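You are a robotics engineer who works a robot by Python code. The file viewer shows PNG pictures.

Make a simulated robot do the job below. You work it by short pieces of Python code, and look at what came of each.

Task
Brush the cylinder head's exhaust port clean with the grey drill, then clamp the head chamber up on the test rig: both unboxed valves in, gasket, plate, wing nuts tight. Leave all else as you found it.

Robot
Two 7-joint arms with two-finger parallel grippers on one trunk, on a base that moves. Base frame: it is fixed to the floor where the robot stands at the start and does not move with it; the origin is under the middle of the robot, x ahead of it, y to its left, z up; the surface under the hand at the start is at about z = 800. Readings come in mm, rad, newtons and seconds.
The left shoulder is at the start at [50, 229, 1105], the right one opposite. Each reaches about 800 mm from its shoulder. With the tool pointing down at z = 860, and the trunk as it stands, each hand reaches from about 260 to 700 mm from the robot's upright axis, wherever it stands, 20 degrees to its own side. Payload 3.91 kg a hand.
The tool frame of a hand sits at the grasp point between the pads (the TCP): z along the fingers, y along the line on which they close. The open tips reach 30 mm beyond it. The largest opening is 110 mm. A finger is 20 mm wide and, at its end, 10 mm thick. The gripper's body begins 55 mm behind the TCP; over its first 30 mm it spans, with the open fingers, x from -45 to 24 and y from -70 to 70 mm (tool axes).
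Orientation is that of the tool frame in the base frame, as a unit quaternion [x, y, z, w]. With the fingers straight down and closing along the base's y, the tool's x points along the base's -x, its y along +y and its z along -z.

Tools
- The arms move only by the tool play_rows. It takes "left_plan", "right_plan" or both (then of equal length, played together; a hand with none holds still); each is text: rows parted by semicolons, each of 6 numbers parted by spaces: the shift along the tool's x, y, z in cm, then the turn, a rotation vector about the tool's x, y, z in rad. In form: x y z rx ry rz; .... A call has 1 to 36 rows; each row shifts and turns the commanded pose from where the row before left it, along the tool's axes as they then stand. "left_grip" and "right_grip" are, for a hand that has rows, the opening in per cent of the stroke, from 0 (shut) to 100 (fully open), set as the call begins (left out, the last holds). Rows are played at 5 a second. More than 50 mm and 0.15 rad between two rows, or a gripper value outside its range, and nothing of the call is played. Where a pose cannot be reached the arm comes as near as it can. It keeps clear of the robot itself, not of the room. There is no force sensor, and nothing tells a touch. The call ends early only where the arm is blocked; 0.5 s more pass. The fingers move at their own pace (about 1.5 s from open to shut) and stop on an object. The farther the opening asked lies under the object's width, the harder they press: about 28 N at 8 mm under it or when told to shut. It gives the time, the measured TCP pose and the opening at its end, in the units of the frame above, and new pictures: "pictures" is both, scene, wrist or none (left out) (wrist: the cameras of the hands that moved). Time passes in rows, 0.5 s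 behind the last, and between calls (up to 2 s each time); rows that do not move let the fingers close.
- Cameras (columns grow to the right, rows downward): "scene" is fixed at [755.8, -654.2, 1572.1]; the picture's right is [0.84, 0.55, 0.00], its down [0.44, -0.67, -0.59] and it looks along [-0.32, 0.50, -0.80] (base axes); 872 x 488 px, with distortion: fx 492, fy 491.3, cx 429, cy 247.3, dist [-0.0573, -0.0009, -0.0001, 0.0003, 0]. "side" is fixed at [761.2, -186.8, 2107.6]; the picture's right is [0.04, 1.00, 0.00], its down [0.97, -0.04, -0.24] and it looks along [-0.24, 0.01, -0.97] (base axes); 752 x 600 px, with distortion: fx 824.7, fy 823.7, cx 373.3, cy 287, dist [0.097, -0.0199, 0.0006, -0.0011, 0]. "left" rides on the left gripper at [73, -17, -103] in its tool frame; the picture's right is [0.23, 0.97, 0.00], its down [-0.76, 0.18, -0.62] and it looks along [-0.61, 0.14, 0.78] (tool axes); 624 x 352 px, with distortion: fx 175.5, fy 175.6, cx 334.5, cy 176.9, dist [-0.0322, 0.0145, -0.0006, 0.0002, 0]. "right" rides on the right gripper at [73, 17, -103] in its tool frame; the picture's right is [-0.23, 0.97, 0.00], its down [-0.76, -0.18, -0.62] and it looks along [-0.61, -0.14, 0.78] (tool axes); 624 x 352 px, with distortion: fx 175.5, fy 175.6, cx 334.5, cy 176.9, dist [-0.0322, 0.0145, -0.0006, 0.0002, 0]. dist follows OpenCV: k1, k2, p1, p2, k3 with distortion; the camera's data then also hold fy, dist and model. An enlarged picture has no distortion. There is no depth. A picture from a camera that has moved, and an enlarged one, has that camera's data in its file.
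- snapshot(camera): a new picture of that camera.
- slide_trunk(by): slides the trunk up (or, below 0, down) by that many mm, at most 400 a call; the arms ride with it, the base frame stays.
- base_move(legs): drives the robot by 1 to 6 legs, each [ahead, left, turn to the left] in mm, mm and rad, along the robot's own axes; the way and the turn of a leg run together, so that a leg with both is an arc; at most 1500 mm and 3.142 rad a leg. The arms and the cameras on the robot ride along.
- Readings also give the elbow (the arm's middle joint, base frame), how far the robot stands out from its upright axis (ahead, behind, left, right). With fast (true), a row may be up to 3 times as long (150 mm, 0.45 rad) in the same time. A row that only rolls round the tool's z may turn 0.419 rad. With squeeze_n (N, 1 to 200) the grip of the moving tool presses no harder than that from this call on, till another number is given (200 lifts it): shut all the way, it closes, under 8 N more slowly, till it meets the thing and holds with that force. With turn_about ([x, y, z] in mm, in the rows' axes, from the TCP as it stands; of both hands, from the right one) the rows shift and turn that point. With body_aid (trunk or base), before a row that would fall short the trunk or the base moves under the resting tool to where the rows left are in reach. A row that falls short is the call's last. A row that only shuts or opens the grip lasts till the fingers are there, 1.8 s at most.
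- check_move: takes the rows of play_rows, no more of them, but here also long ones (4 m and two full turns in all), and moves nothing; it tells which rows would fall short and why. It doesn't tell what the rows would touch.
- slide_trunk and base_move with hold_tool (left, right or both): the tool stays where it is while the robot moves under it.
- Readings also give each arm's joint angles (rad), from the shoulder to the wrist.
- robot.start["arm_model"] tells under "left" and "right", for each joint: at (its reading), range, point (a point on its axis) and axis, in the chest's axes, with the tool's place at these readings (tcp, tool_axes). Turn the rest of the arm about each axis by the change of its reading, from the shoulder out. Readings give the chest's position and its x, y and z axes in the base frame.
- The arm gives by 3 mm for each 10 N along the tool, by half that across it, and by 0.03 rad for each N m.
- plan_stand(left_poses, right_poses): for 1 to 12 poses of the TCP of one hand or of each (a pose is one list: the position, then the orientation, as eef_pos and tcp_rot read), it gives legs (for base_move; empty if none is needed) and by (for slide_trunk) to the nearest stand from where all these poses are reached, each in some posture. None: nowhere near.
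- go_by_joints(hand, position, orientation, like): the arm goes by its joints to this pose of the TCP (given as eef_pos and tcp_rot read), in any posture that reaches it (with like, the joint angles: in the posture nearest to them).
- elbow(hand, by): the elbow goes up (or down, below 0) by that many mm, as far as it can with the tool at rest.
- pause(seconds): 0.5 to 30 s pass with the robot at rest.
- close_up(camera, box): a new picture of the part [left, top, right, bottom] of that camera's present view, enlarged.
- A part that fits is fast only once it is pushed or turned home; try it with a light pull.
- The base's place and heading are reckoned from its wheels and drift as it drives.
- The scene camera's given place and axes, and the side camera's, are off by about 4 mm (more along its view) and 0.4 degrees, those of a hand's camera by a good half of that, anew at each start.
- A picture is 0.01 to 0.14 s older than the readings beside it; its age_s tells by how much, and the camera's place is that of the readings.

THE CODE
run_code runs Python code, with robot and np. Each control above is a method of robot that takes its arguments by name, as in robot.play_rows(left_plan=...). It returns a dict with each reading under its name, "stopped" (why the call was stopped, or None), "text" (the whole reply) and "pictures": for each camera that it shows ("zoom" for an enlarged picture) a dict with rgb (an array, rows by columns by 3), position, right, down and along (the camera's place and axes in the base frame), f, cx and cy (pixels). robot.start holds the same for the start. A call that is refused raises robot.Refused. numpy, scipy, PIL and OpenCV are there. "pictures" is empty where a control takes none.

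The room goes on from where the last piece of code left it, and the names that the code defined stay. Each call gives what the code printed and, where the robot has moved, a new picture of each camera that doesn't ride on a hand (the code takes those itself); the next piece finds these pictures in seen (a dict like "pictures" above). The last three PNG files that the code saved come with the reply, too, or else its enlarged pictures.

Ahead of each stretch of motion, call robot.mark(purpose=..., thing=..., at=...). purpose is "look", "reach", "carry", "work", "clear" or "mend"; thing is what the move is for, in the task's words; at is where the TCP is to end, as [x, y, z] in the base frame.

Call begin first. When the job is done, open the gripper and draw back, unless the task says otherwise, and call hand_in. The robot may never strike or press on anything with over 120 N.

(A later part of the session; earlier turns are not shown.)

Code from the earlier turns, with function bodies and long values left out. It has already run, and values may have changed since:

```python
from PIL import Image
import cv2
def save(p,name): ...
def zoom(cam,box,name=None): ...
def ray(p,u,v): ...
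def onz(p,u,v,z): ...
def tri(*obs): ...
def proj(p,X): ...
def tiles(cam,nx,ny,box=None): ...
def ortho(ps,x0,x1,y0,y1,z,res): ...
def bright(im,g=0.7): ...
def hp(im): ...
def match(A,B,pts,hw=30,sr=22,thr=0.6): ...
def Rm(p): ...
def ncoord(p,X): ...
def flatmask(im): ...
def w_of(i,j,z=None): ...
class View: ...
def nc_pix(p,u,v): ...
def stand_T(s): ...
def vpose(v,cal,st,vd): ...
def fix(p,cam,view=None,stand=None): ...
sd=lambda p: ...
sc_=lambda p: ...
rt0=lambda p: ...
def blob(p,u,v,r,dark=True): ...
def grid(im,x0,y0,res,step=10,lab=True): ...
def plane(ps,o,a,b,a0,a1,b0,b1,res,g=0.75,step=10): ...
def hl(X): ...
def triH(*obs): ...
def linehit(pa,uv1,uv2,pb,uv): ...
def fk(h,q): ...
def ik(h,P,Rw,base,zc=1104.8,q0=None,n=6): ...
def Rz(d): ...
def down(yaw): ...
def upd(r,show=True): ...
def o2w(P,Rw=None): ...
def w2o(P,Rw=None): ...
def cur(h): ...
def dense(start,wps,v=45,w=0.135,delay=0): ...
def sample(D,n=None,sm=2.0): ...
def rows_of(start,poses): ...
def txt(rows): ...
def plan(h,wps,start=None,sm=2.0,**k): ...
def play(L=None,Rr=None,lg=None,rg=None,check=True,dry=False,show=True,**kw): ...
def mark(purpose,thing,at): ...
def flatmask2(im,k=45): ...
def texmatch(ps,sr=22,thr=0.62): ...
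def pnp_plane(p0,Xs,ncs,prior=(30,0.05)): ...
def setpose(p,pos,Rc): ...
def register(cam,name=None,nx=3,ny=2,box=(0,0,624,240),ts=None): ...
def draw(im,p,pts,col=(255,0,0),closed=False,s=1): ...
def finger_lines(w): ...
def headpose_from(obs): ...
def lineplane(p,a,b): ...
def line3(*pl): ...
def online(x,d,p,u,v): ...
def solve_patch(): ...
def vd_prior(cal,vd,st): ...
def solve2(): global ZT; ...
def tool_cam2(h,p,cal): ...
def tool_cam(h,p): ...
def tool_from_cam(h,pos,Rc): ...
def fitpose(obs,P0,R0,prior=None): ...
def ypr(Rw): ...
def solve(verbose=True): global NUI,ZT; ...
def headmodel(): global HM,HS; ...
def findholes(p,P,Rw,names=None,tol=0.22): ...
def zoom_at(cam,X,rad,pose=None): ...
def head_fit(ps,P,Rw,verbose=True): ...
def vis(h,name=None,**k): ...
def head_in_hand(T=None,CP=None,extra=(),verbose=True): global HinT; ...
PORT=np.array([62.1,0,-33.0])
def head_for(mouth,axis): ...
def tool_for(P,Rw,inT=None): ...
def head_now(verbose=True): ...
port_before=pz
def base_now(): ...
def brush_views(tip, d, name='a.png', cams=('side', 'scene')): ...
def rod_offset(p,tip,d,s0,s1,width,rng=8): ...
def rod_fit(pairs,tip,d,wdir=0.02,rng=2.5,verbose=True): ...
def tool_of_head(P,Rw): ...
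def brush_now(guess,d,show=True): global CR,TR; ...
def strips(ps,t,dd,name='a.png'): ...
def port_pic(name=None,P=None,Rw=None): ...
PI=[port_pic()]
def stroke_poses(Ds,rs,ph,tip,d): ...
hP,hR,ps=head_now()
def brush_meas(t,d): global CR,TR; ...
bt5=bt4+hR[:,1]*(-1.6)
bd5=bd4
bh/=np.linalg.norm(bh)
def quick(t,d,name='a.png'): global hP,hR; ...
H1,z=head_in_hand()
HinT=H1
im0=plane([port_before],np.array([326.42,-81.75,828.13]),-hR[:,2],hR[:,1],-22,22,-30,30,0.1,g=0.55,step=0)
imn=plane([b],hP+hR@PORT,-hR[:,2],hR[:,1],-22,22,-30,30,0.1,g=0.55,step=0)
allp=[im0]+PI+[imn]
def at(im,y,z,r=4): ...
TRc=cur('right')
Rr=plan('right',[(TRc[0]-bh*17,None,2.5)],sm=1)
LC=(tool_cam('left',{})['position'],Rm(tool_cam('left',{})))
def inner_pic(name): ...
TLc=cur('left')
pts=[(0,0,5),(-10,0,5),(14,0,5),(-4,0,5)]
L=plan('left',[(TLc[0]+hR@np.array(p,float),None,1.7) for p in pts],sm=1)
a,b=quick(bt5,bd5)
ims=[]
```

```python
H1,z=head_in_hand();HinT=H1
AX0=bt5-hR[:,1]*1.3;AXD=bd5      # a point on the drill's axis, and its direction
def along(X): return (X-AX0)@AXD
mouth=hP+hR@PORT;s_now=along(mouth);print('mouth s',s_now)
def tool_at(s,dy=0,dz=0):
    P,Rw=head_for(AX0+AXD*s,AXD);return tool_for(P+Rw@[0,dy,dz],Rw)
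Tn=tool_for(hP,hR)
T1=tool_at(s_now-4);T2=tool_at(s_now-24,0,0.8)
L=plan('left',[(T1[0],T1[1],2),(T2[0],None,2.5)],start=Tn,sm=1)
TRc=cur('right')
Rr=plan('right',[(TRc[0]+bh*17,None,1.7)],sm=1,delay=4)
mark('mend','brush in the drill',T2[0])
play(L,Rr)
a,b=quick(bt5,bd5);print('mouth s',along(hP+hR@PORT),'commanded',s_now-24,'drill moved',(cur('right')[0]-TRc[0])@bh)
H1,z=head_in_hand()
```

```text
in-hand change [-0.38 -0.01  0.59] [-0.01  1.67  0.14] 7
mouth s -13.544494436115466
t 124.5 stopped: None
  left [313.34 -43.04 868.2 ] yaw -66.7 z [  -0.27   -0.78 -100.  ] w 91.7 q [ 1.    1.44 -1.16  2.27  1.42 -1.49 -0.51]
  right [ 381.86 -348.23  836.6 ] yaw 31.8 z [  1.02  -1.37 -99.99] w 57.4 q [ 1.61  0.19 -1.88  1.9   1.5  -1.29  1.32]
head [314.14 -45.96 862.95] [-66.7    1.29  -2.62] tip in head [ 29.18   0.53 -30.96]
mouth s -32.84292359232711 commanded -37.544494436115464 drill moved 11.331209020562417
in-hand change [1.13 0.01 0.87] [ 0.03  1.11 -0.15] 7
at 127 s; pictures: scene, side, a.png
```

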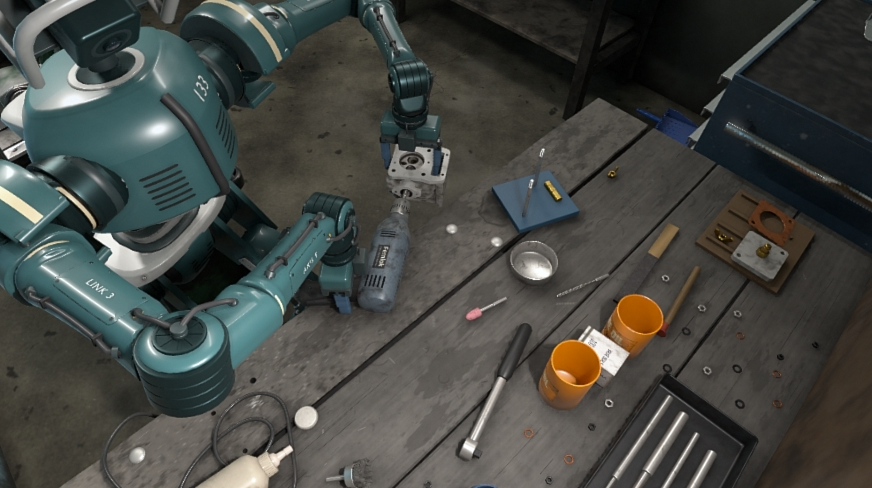

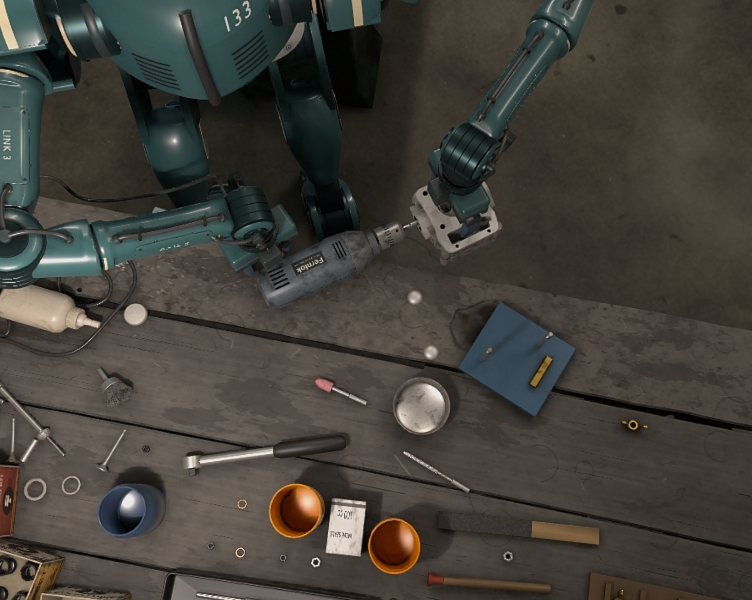

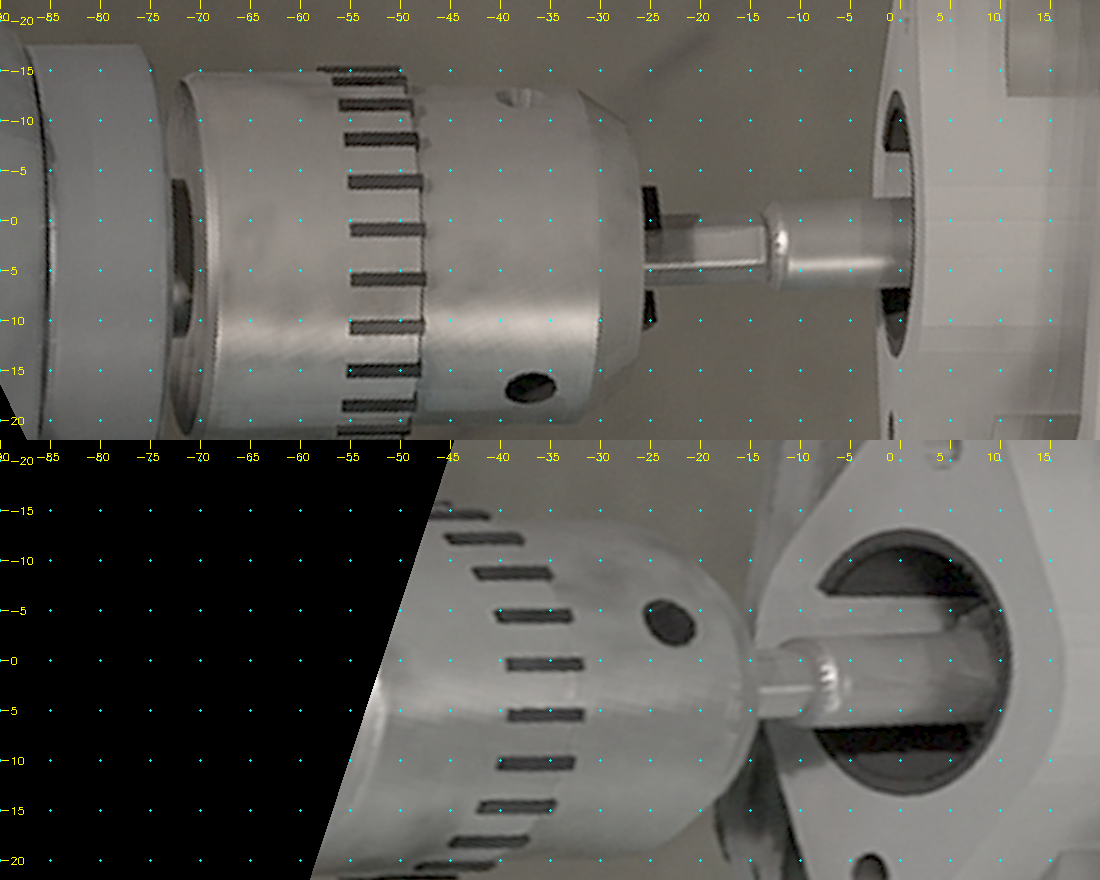

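```python
HinT=H1
CMDL=T2
T3=tool_at(-25,-1.0,0)
L=plan('left',[(T3[0],T3[1],2.5)],start=CMDL,sm=1);CMDL=T3
TRc=cur('right')
Rr=plan('right',[(TRc[0]-bh*4,None,1.2)],sm=1)
mark('work','exhaust port',T3[0])
play(L,Rr)
a,b=quick(bt5,bd5);print('mouth s',along(hP+hR@PORT),'tool err',tool_for(hP,hR)[0]-CMDL[0])
TR,CR=vis('right')
pr=zoom_at('right',AX0+AXD*-70,50,CR)
CH=[(-78,-72,33.6)]
t6,d6=rod_fit([(a,CH+[(-41,-34,8.7)]),(pr,CH)],AX0,AXD,0.003,rng=4)
print(t6,d6,'axis at mouth, in head',hR.T@(t6+d6*along(hP+hR@PORT)-hP)-PORT,hR.T@d6*100)
ims=[]
for p in(a,pr):
    n=np.cross(d6,t6-p['position']);n/=np.linalg.norm(n);ims.append(plane([p],t6,n,d6,-22,22,-110,0,0.1,g=0.55,step=5))
Image.fromarray(np.vstack(ims)).save('b.png')
```

```text
t 128.8 stopped: None
  left [308.14 -37.04 869.2 ] yaw -67.3 z [  0.89  -3.72 -99.93] w 92.1 q [ 0.99  1.49 -1.16  2.27  1.45 -1.44 -0.56]
  right [ 381.16 -347.53  836.2 ] yaw 31.8 z [  1.29  -0.88 -99.99] w 56.8 q [ 1.61  0.19 -1.88  1.9   1.5  -1.28  1.32]
head [309.31 -39.04 863.78] [-67.15   0.59  -1.2 ] tip in head [ 36.58   2.47 -32.4 ]
mouth s -25.526505400226753 tool err [ 0.14 -0.72 -0.41]
right inliers 32 of 33 med 0.13 dpos [-0.28 -0.99  1.3 ] drot mrad [1.93 1.63 1.31]
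 tool by vision [ 380.6  -349.32  837.35] reading [ 381.16 -347.53  836.2 ] z [  1.29  -0.7  -99.99]
  seg -75.0 off 1.82 w 33.65 [-0.89 -0.38  0.27]
  seg -37.5 off 0.90 w 8.20 [-0.89 -0.38  0.27]
code39:5: RuntimeWarning: Mean of empty slice.
  ok=(im.sum(2)>0).all(0);prof=im[:,ok].mean(1);g=np.linalg.norm(np.gradient(cv2.GaussianBlur(prof,(1,0),sigmaX=0.1,sigmaY=2),axis=0),axis=1)
numpy/_core/_methods.py:136: RuntimeWarning: invalid value encountered in divide
  ret = um.true_divide(
  seg -75.0 off 0.00 w 0.00 [-0.61 -0.24 -0.76]
  resid [-0.28  0.28 -0.    0.31 -0.09]
[323.71 -71.85 831.46] [-0.38  0.93  0.02] axis at mouth, in head [-0.01  0.31  1.72] [-99.99   1.    -0.77]
at 133 s; pictures: scene, side, a.png, b.png
```

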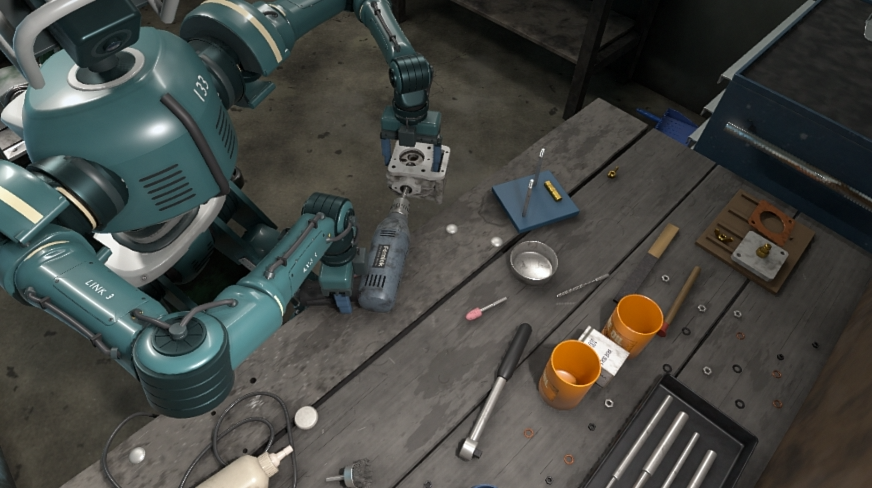

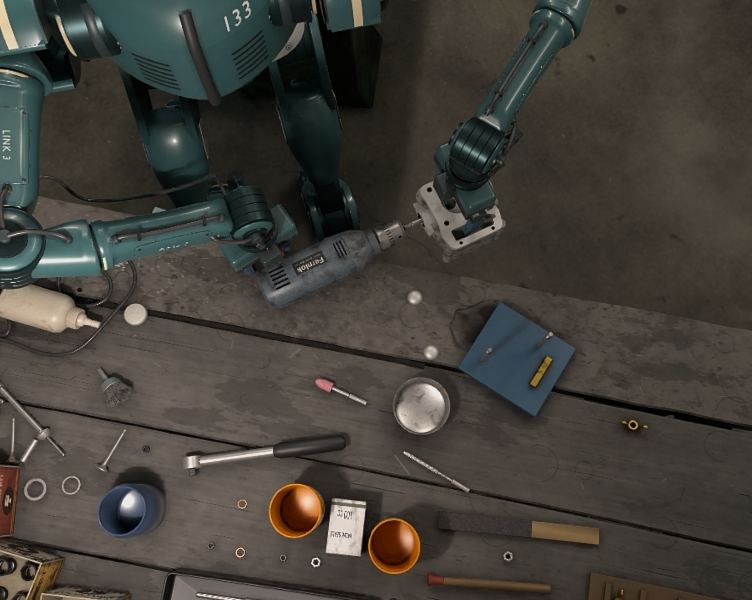

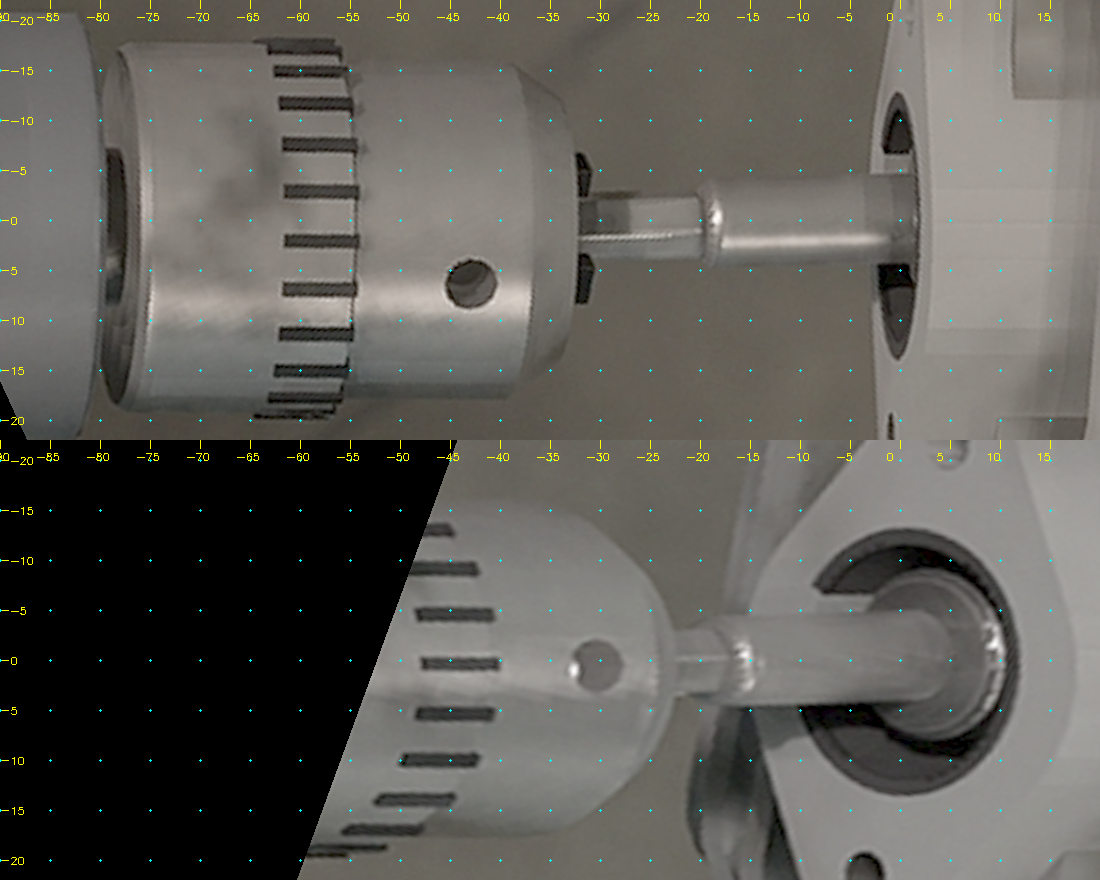

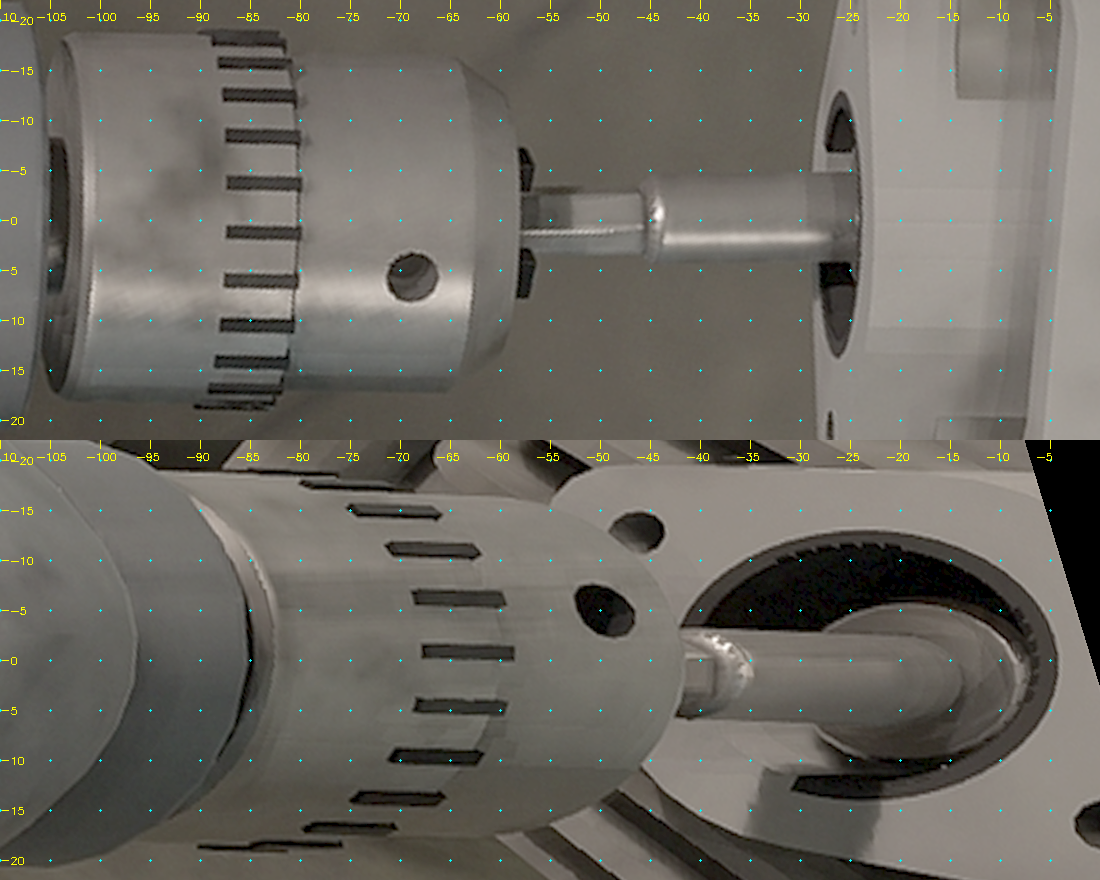

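```python
AX0=AX0+hR[:,1]*(-2.0)   # the chuck is centred on the port at present
mouth=hP+hR@PORT;off=mouth-(AX0+AXD*along(mouth));print(off);AX0=AX0+off*[1,1,0.5]
AXD=Rz(-0.4)@AXD;AX0=mouth-off*[0,0,0.5]+AXD*25.5
STIP=-25.5+(73.5-30.8);print('tip s',STIP)
def tool_D(D,dy=0,dz=0): return tool_at(STIP-D,dy,dz)
CMDL=tool_for(hP,hR)
T=tool_D(20)
mark('work','exhaust port',T[0])
play(plan('left',[(T[0],T[1],4)],start=CMDL,sm=1));CMDL=T
a,b=quick(bt5,bd5);print('tool err',tool_for(hP,hR)[0]-CMDL[0])
inner_pic('b.png')
```

```text
[ 0.78  0.34 -0.73]
tip s 17.200000000000003
t 135.6 stopped: None
  left [300.33 -14.84 869.9 ] yaw -67.7 z [  1.93  -3.94 -99.9 ] w 92.1 q [ 0.97  1.56 -1.16  2.25  1.48 -1.39 -0.65]
  right [ 380.36 -347.83  836.3 ] yaw 32.0 z [  1.24  -0.69 -99.99] w 56.9 q [ 1.61  0.19 -1.88  1.9   1.5  -1.28  1.32]
head [301.85 -18.36 866.14] [-67.61   0.12  -0.92] tip in head [ 58.31   1.58 -34.69]
tool err [ 0.84 -0.63  1.9 ]
at 138 s; pictures: scene, side, a.png, b.png
```

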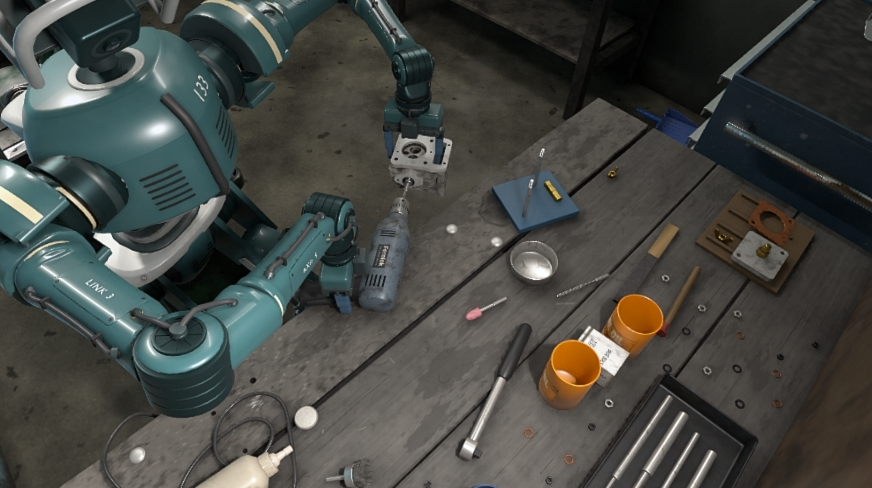

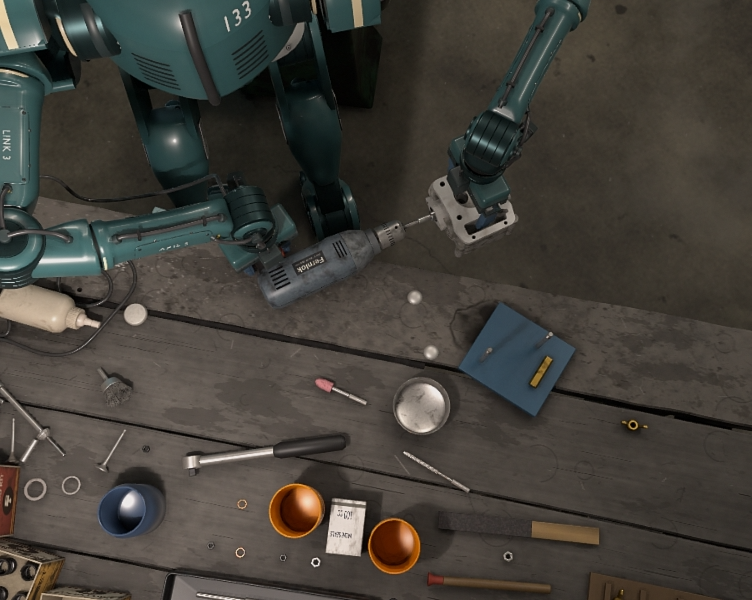

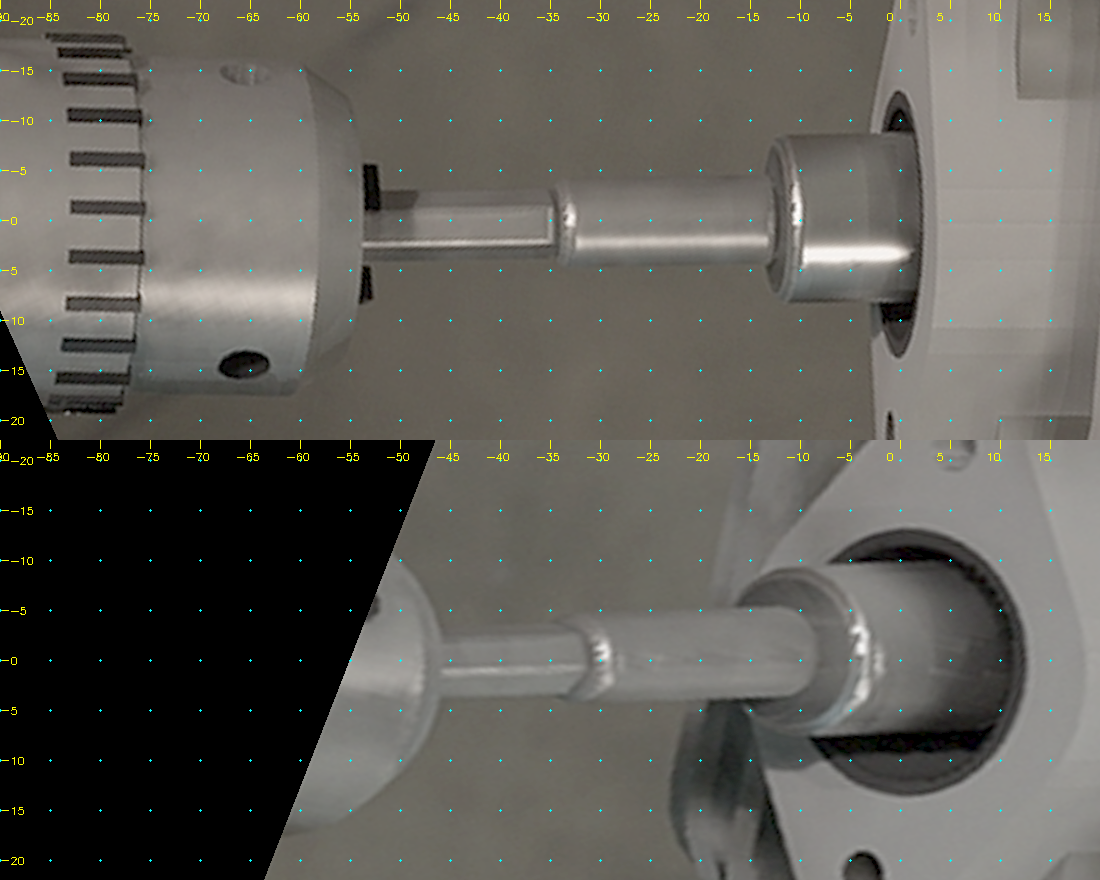

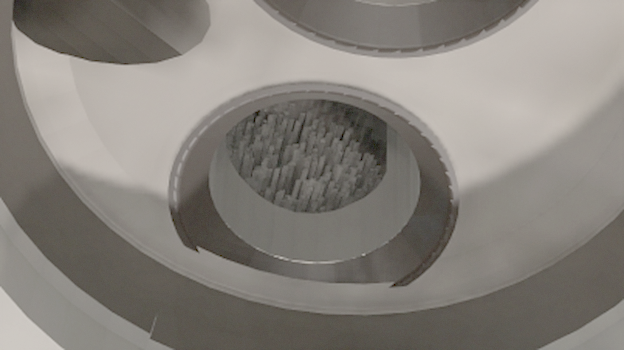

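```python
mark('mend','brush in the drill',cur('right')[0])
play(Rr=[np.zeros(6)],rg=65,check=False)
a,b=quick(bt5,bd5)
inner_pic('b.png')
H1,z=head_in_hand()
z=zoom_at('side',hP+hR@(PORT+[35,0,0]),45);Image.fromarray(bright(z['rgb'],0.55)).save('c.png')
```

```text
t 138.6 stopped: None
  left [301.53 -14.74 869.6 ] yaw -67.6 z [  1.99  -4.22 -99.89] w 92.1 q [ 0.98  1.57 -1.16  2.25  1.48 -1.39 -0.66]
  right [ 379.76 -345.23  834.2 ] yaw 32.5 z [   0.58    0.17 -100.  ] w 65.6 q [ 1.61  0.2  -1.88  1.9   1.5  -1.27  1.31]
head [301.2  -17.49 864.45] [-67.6    0.19  -0.92] tip in head [ 59.34   1.89 -32.97]
in-hand change [-0.   -0.01 -0.  ] [ 0.    0.08 -0.  ] 7
at 140 s; pictures: scene, side, a.png, b.png, c.png
```

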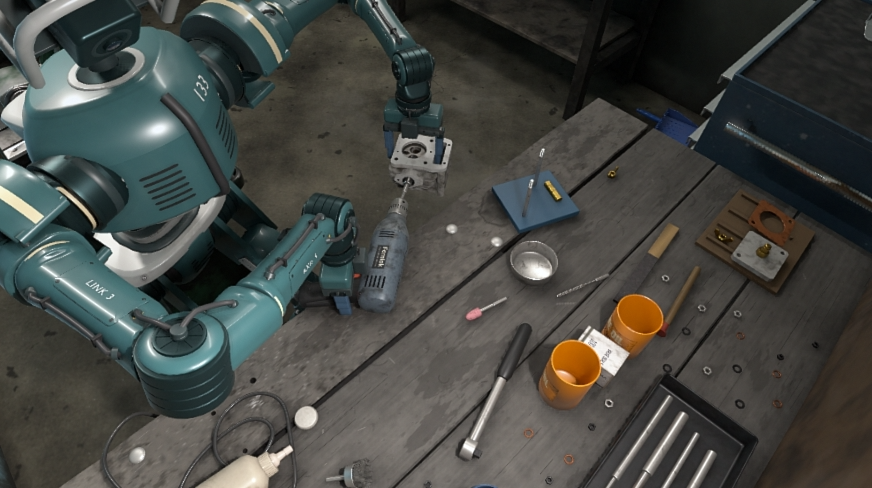

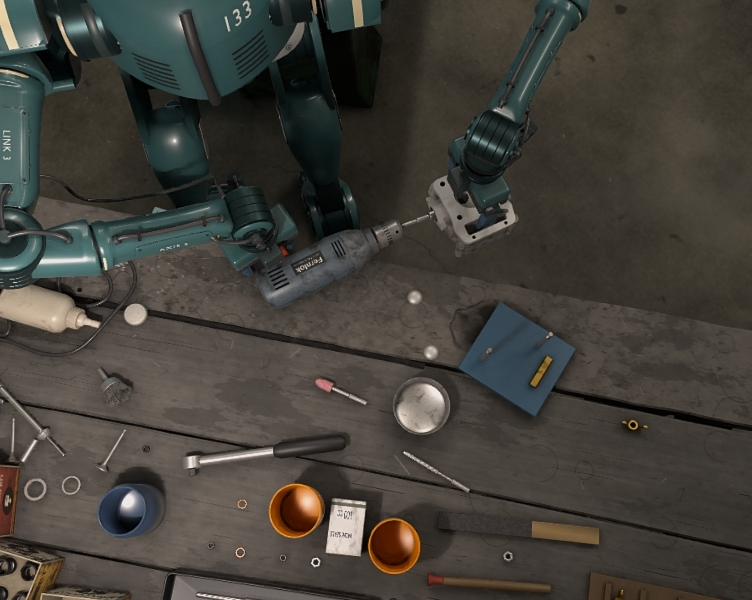

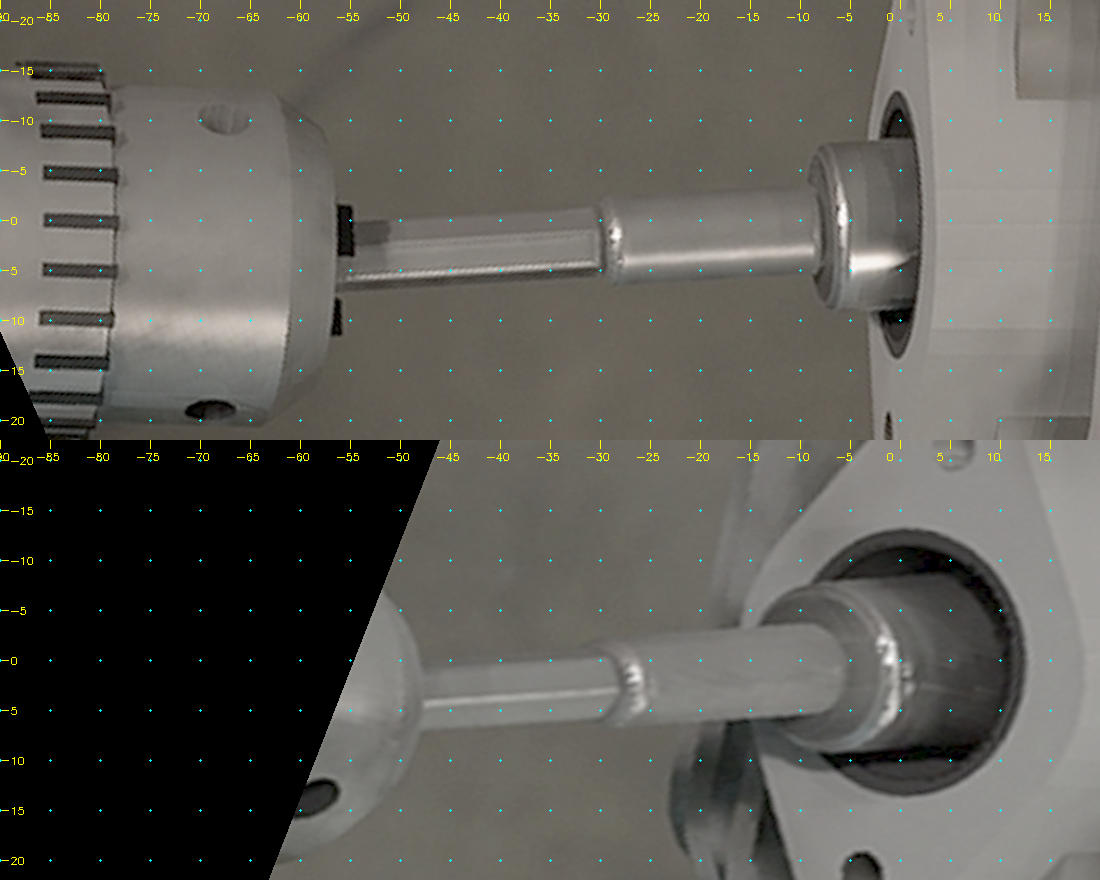

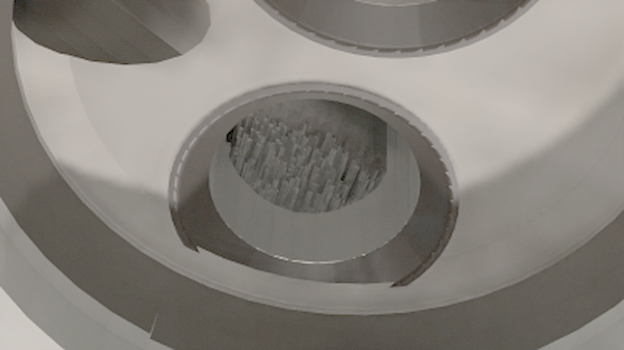

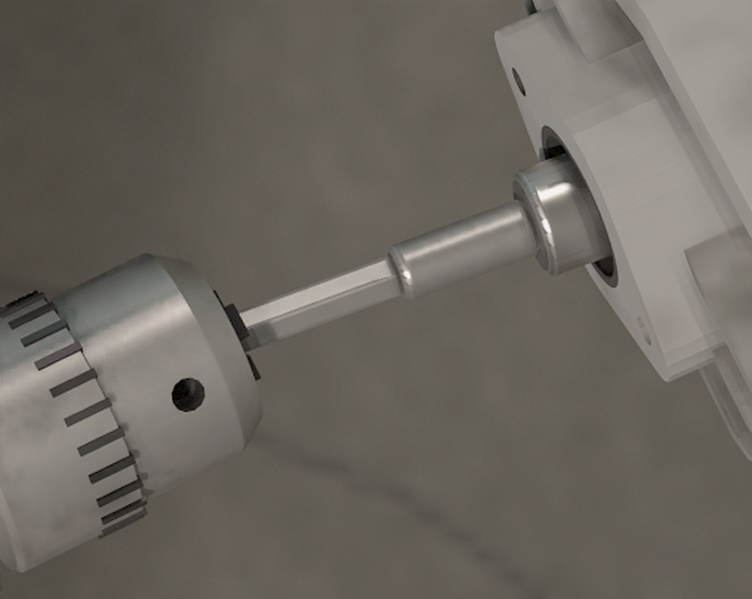

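```python
HinT=H1
mouth=hP+hR@PORT
AX0=AX0+hR[:,1]*(-1.0)+[0,0,0.4]
CMDL=tool_for(hP,hR)
Ta=tool_D(24);Tb_=tool_D(47)
mark('work','exhaust port',Tb_[0])
L=plan('left',[(Ta[0],Ta[1],2),(Tb_[0],None,3)],start=CMDL,sm=1,delay=3);CMDL=Tb_
play(L,[np.zeros(6)],rg=0)
a,b=quick(bt5,bd5);print('tool err',tool_for(hP,hR)[0]-CMDL[0])
```

```text
t 143.2 stopped: None
  left [308.64 -38.34 869.2 ] yaw -67.4 z [  0.78  -3.16 -99.95] w 92.1 q [ 0.98  1.48 -1.15  2.27  1.44 -1.45 -0.55]
  right [ 380.86 -347.23  836.  ] yaw 32.5 z [   0.38    0.11 -100.  ] w 56.7 q [ 1.61  0.2  -1.88  1.91  1.5  -1.28  1.31]
head [309.31 -40.41 863.67] [-67.38   0.86  -1.57] tip in head [ 35.55   3.21 -32.03]
tool err [-1.01  2.6  -0.47]
at 144 s; pictures: scene, side, a.png
```

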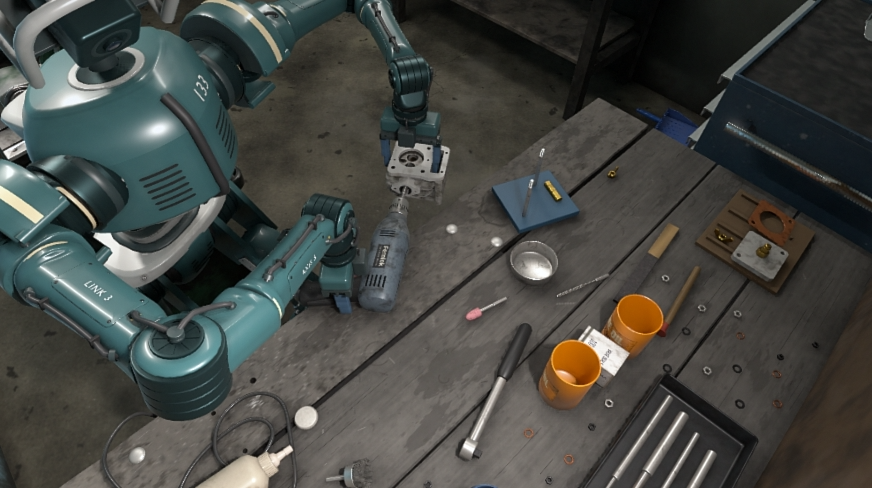

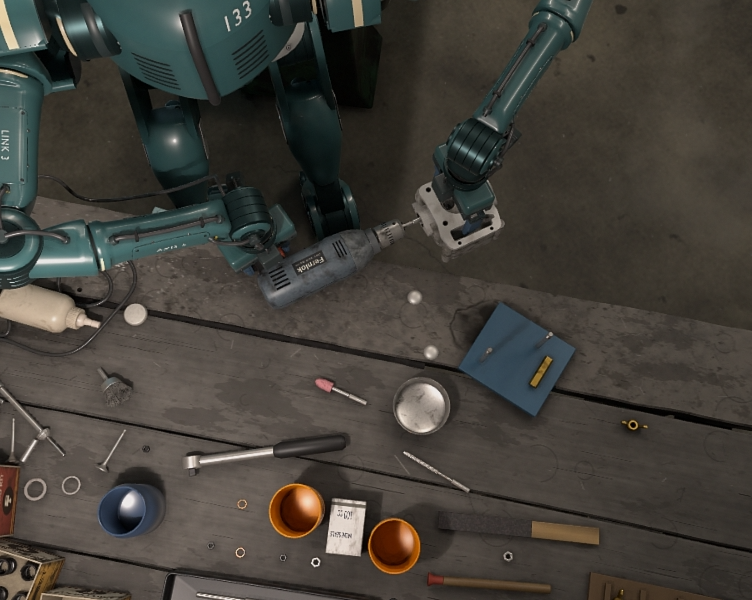

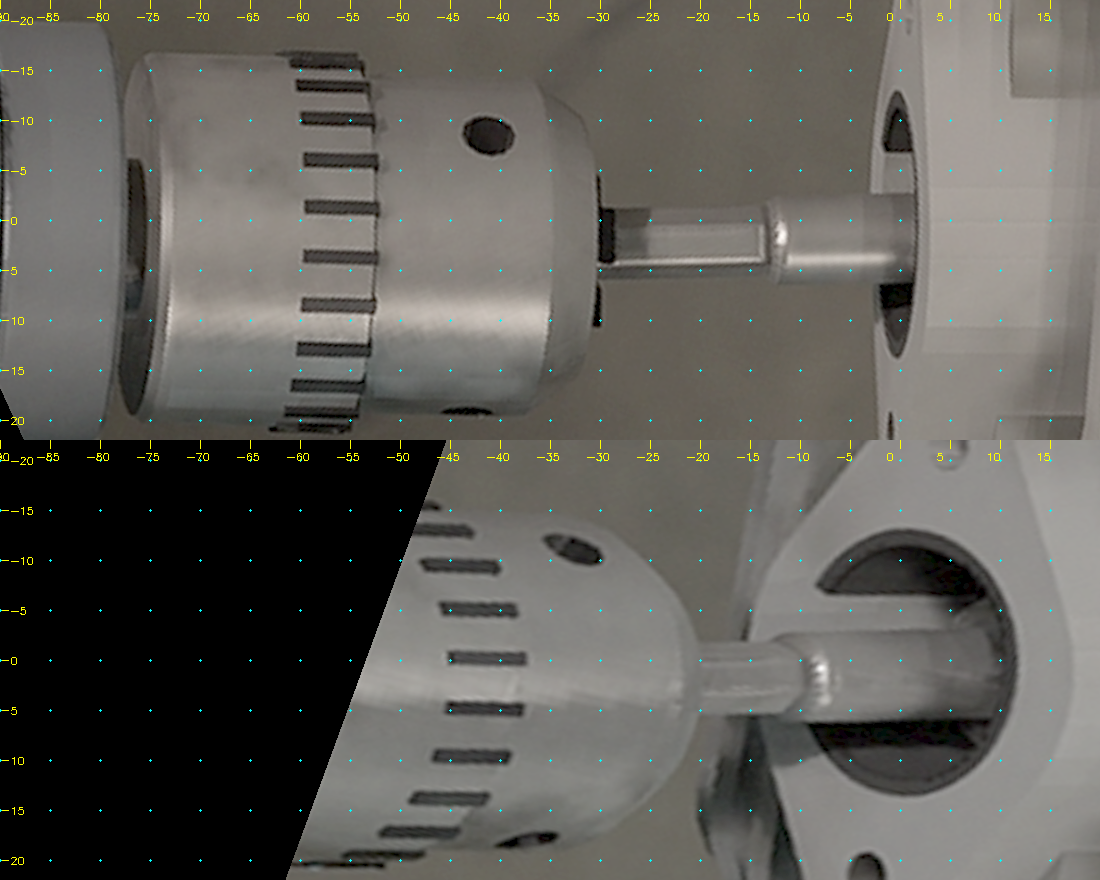

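```python
AX0=AX0+hR[:,1]*(-1.8)+[0,0,0.0]
CMDL=(CMDL[0],CMDL[1])
def go_D(D,dy,dz,v=2):
    global CMDL
    T=tool_D(D,dy,dz);L=plan('left',[(T[0],T[1],v)],start=CMDL,sm=1);CMDL=T
    return play(L,check=False,show=False)
def mouth_pic():
    T=cur('left');P=T[0]+T[1]@HinT[0]+OFFV;Rw=T[1]@HinT[1]
    p=zoom_at('scene',P+Rw@PORT,26)
    return plane([p],P+Rw@PORT,-Rw[:,2],Rw[:,1],-20,22,-20,20,0.125,g=0.5,step=0)
T=cur('left');OFFV=hP-(T[0]+T[1]@HinT[0])
def sheet(ims,name='a.png',w=5):
    ims=list(ims)+[np.zeros_like(ims[0])]*(-len(ims)%w)
    Image.fromarray(np.vstack([np.hstack(ims[i:i+w]) for i in range(0,len(ims),w)])).save(name)
mark('work','exhaust port',tool_D(46,4.5,3.3)[0])
go_D(46,4.5,3.3)
ims=[mouth_pic() for i in range(10)]
sheet(ims,'b.png')
a,b=quick(bt5,bd5);print('tool err',hR.T@(tool_for(hP,hR)[0]-CMDL[0]))
```

```text
head [311.65 -39.6  865.94] [-67.46   0.86  -1.49] tip in head [ 35.42   0.8  -34.35]
tool err [-1.67 -0.15 -1.57]
at 148 s; pictures: scene, side, b.png, a.png
```

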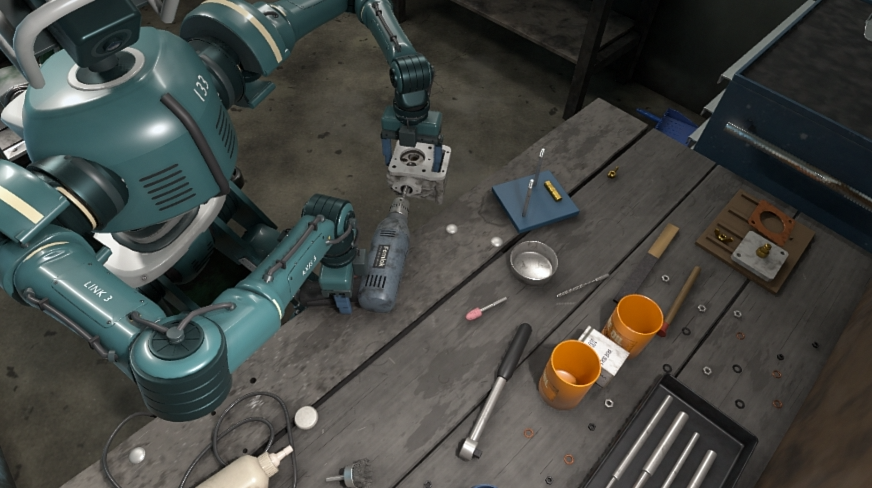

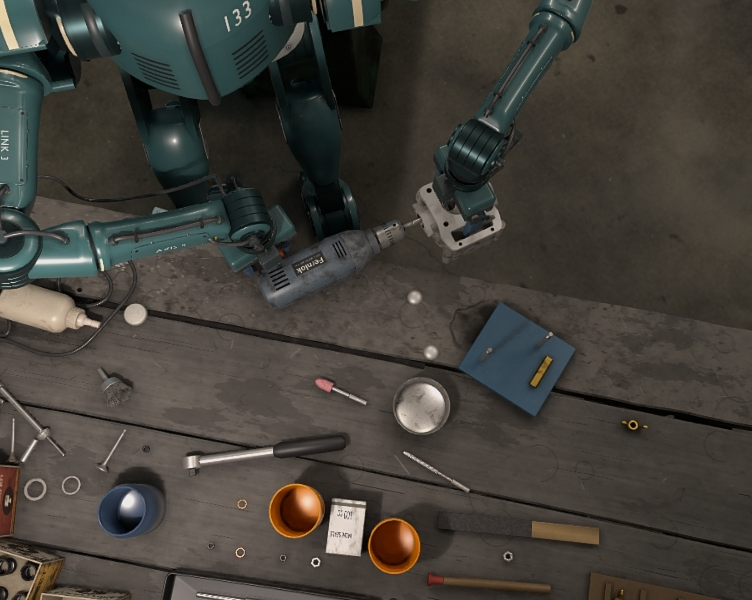

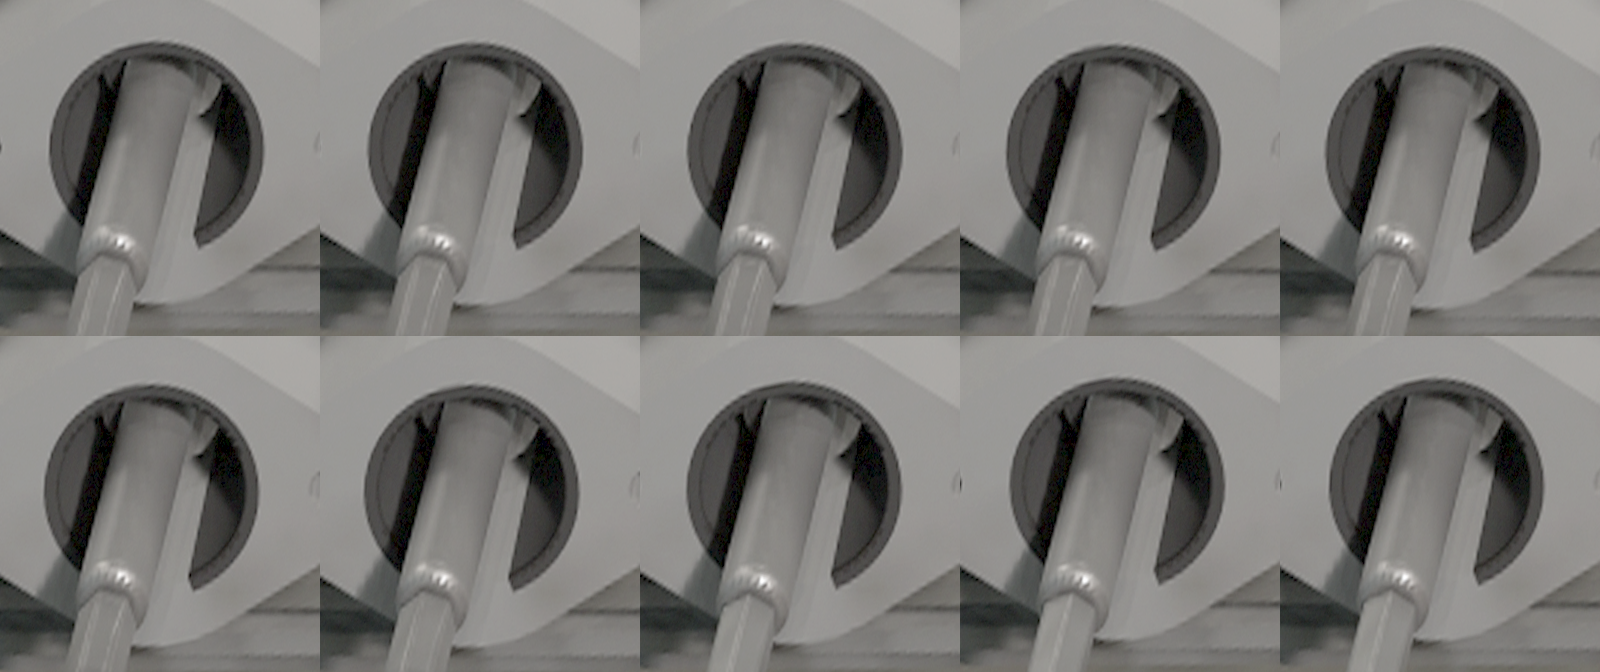

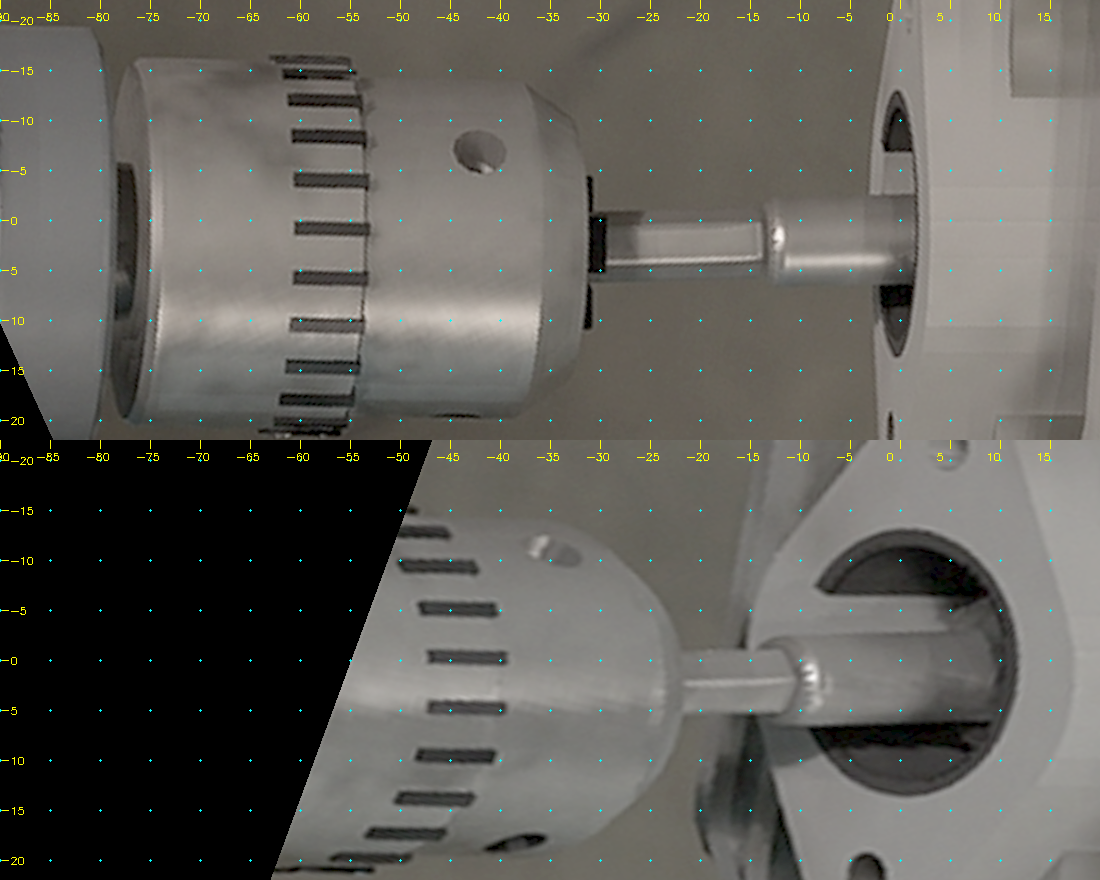

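```python
def chuck_pics(n=6,name='a.png'):
    ims=[]
    for i in range(n):
        r=robot.close_up(camera='side',box=[368,212,418,252]);p=r['pictures']['zoom'];ims.append(cv2.resize(bright(p['rgb'],0.6),(376,300)));print(p['age_s'],end=' ')
    sheet(ims,name,3)
chuck_pics()
z=zoom('right',[285,105,425,190]);Image.fromarray(bright(z['rgb'],0.5)).resize((1248,700),Image.BICUBIC).save('b.png')
```

```text
0.092 0.086 0.097 0.088 0.102 0.092
at 152 s; pictures: a.png, b.png
```

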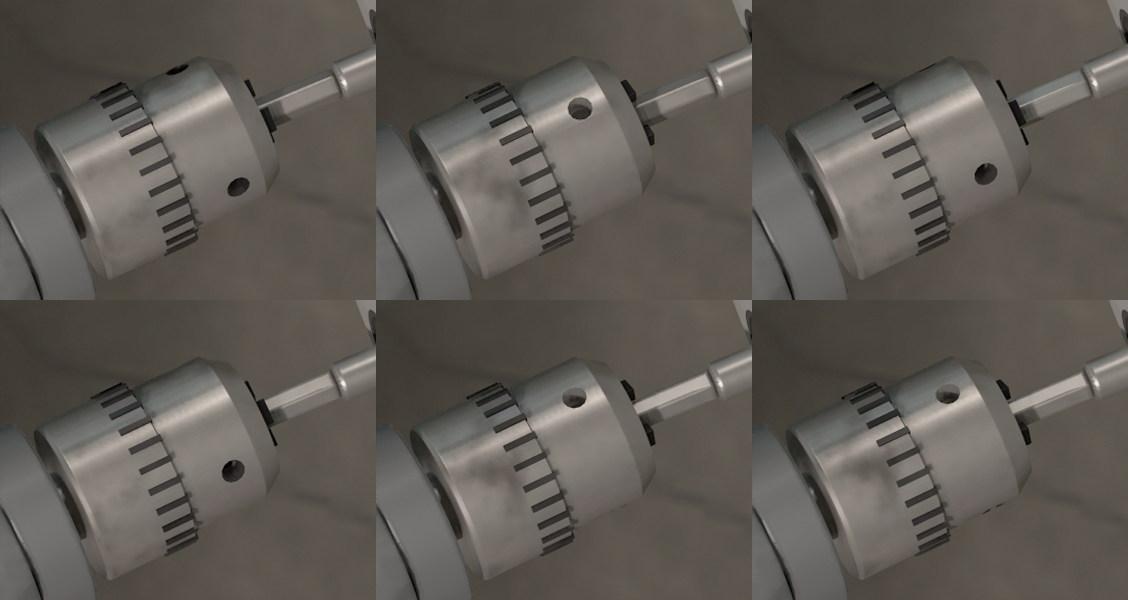

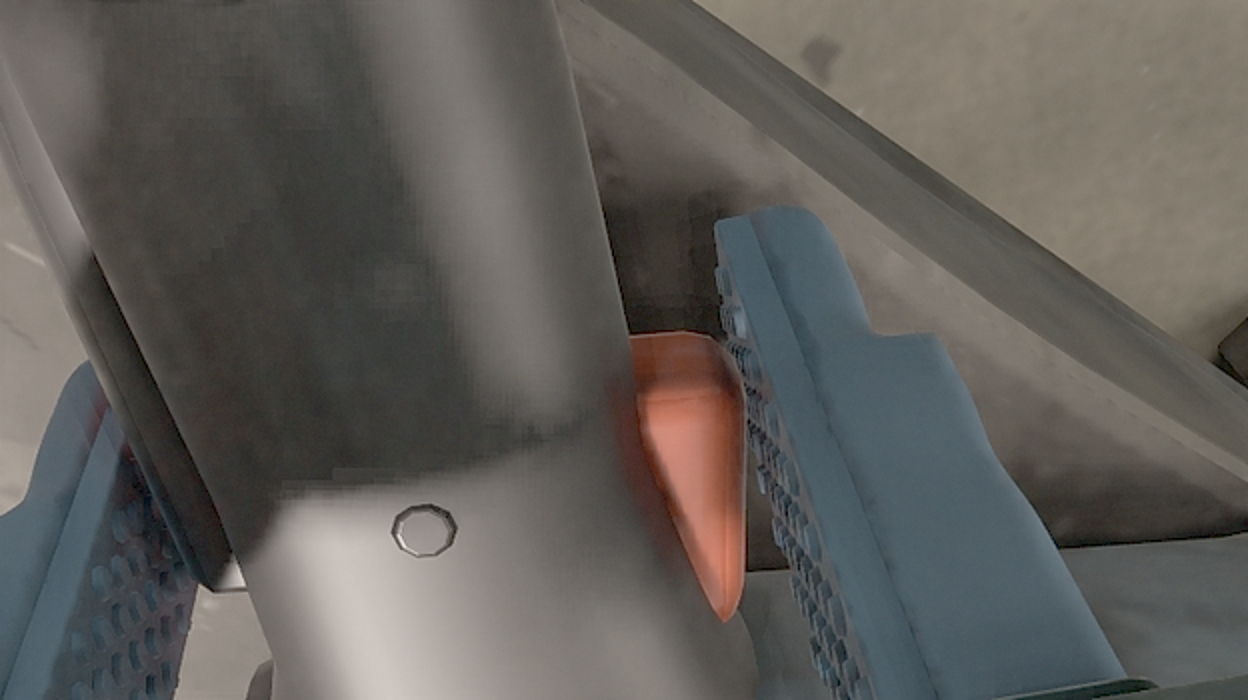

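```python
def rmouth_pic():
    T=cur('left');P=T[0]+T[1]@HinT[0]+OFFV;Rw=T[1]@HinT[1]
    p=zoom_at('right',P+Rw@PORT,22,CR)
    return plane([p],P+Rw@PORT,-Rw[:,2],Rw[:,1],-20,22,-20,20,0.125,g=0.45,step=0)
ims=[mouth_pic(),rmouth_pic()]
sheet([cv2.resize(i,None,fx=2,fy=2,interpolation=cv2.INTER_CUBIC) for i in ims],'a.png',2)
inner_pic('b.png')
```

```text
at 156 s; pictures: a.png, b.png
```

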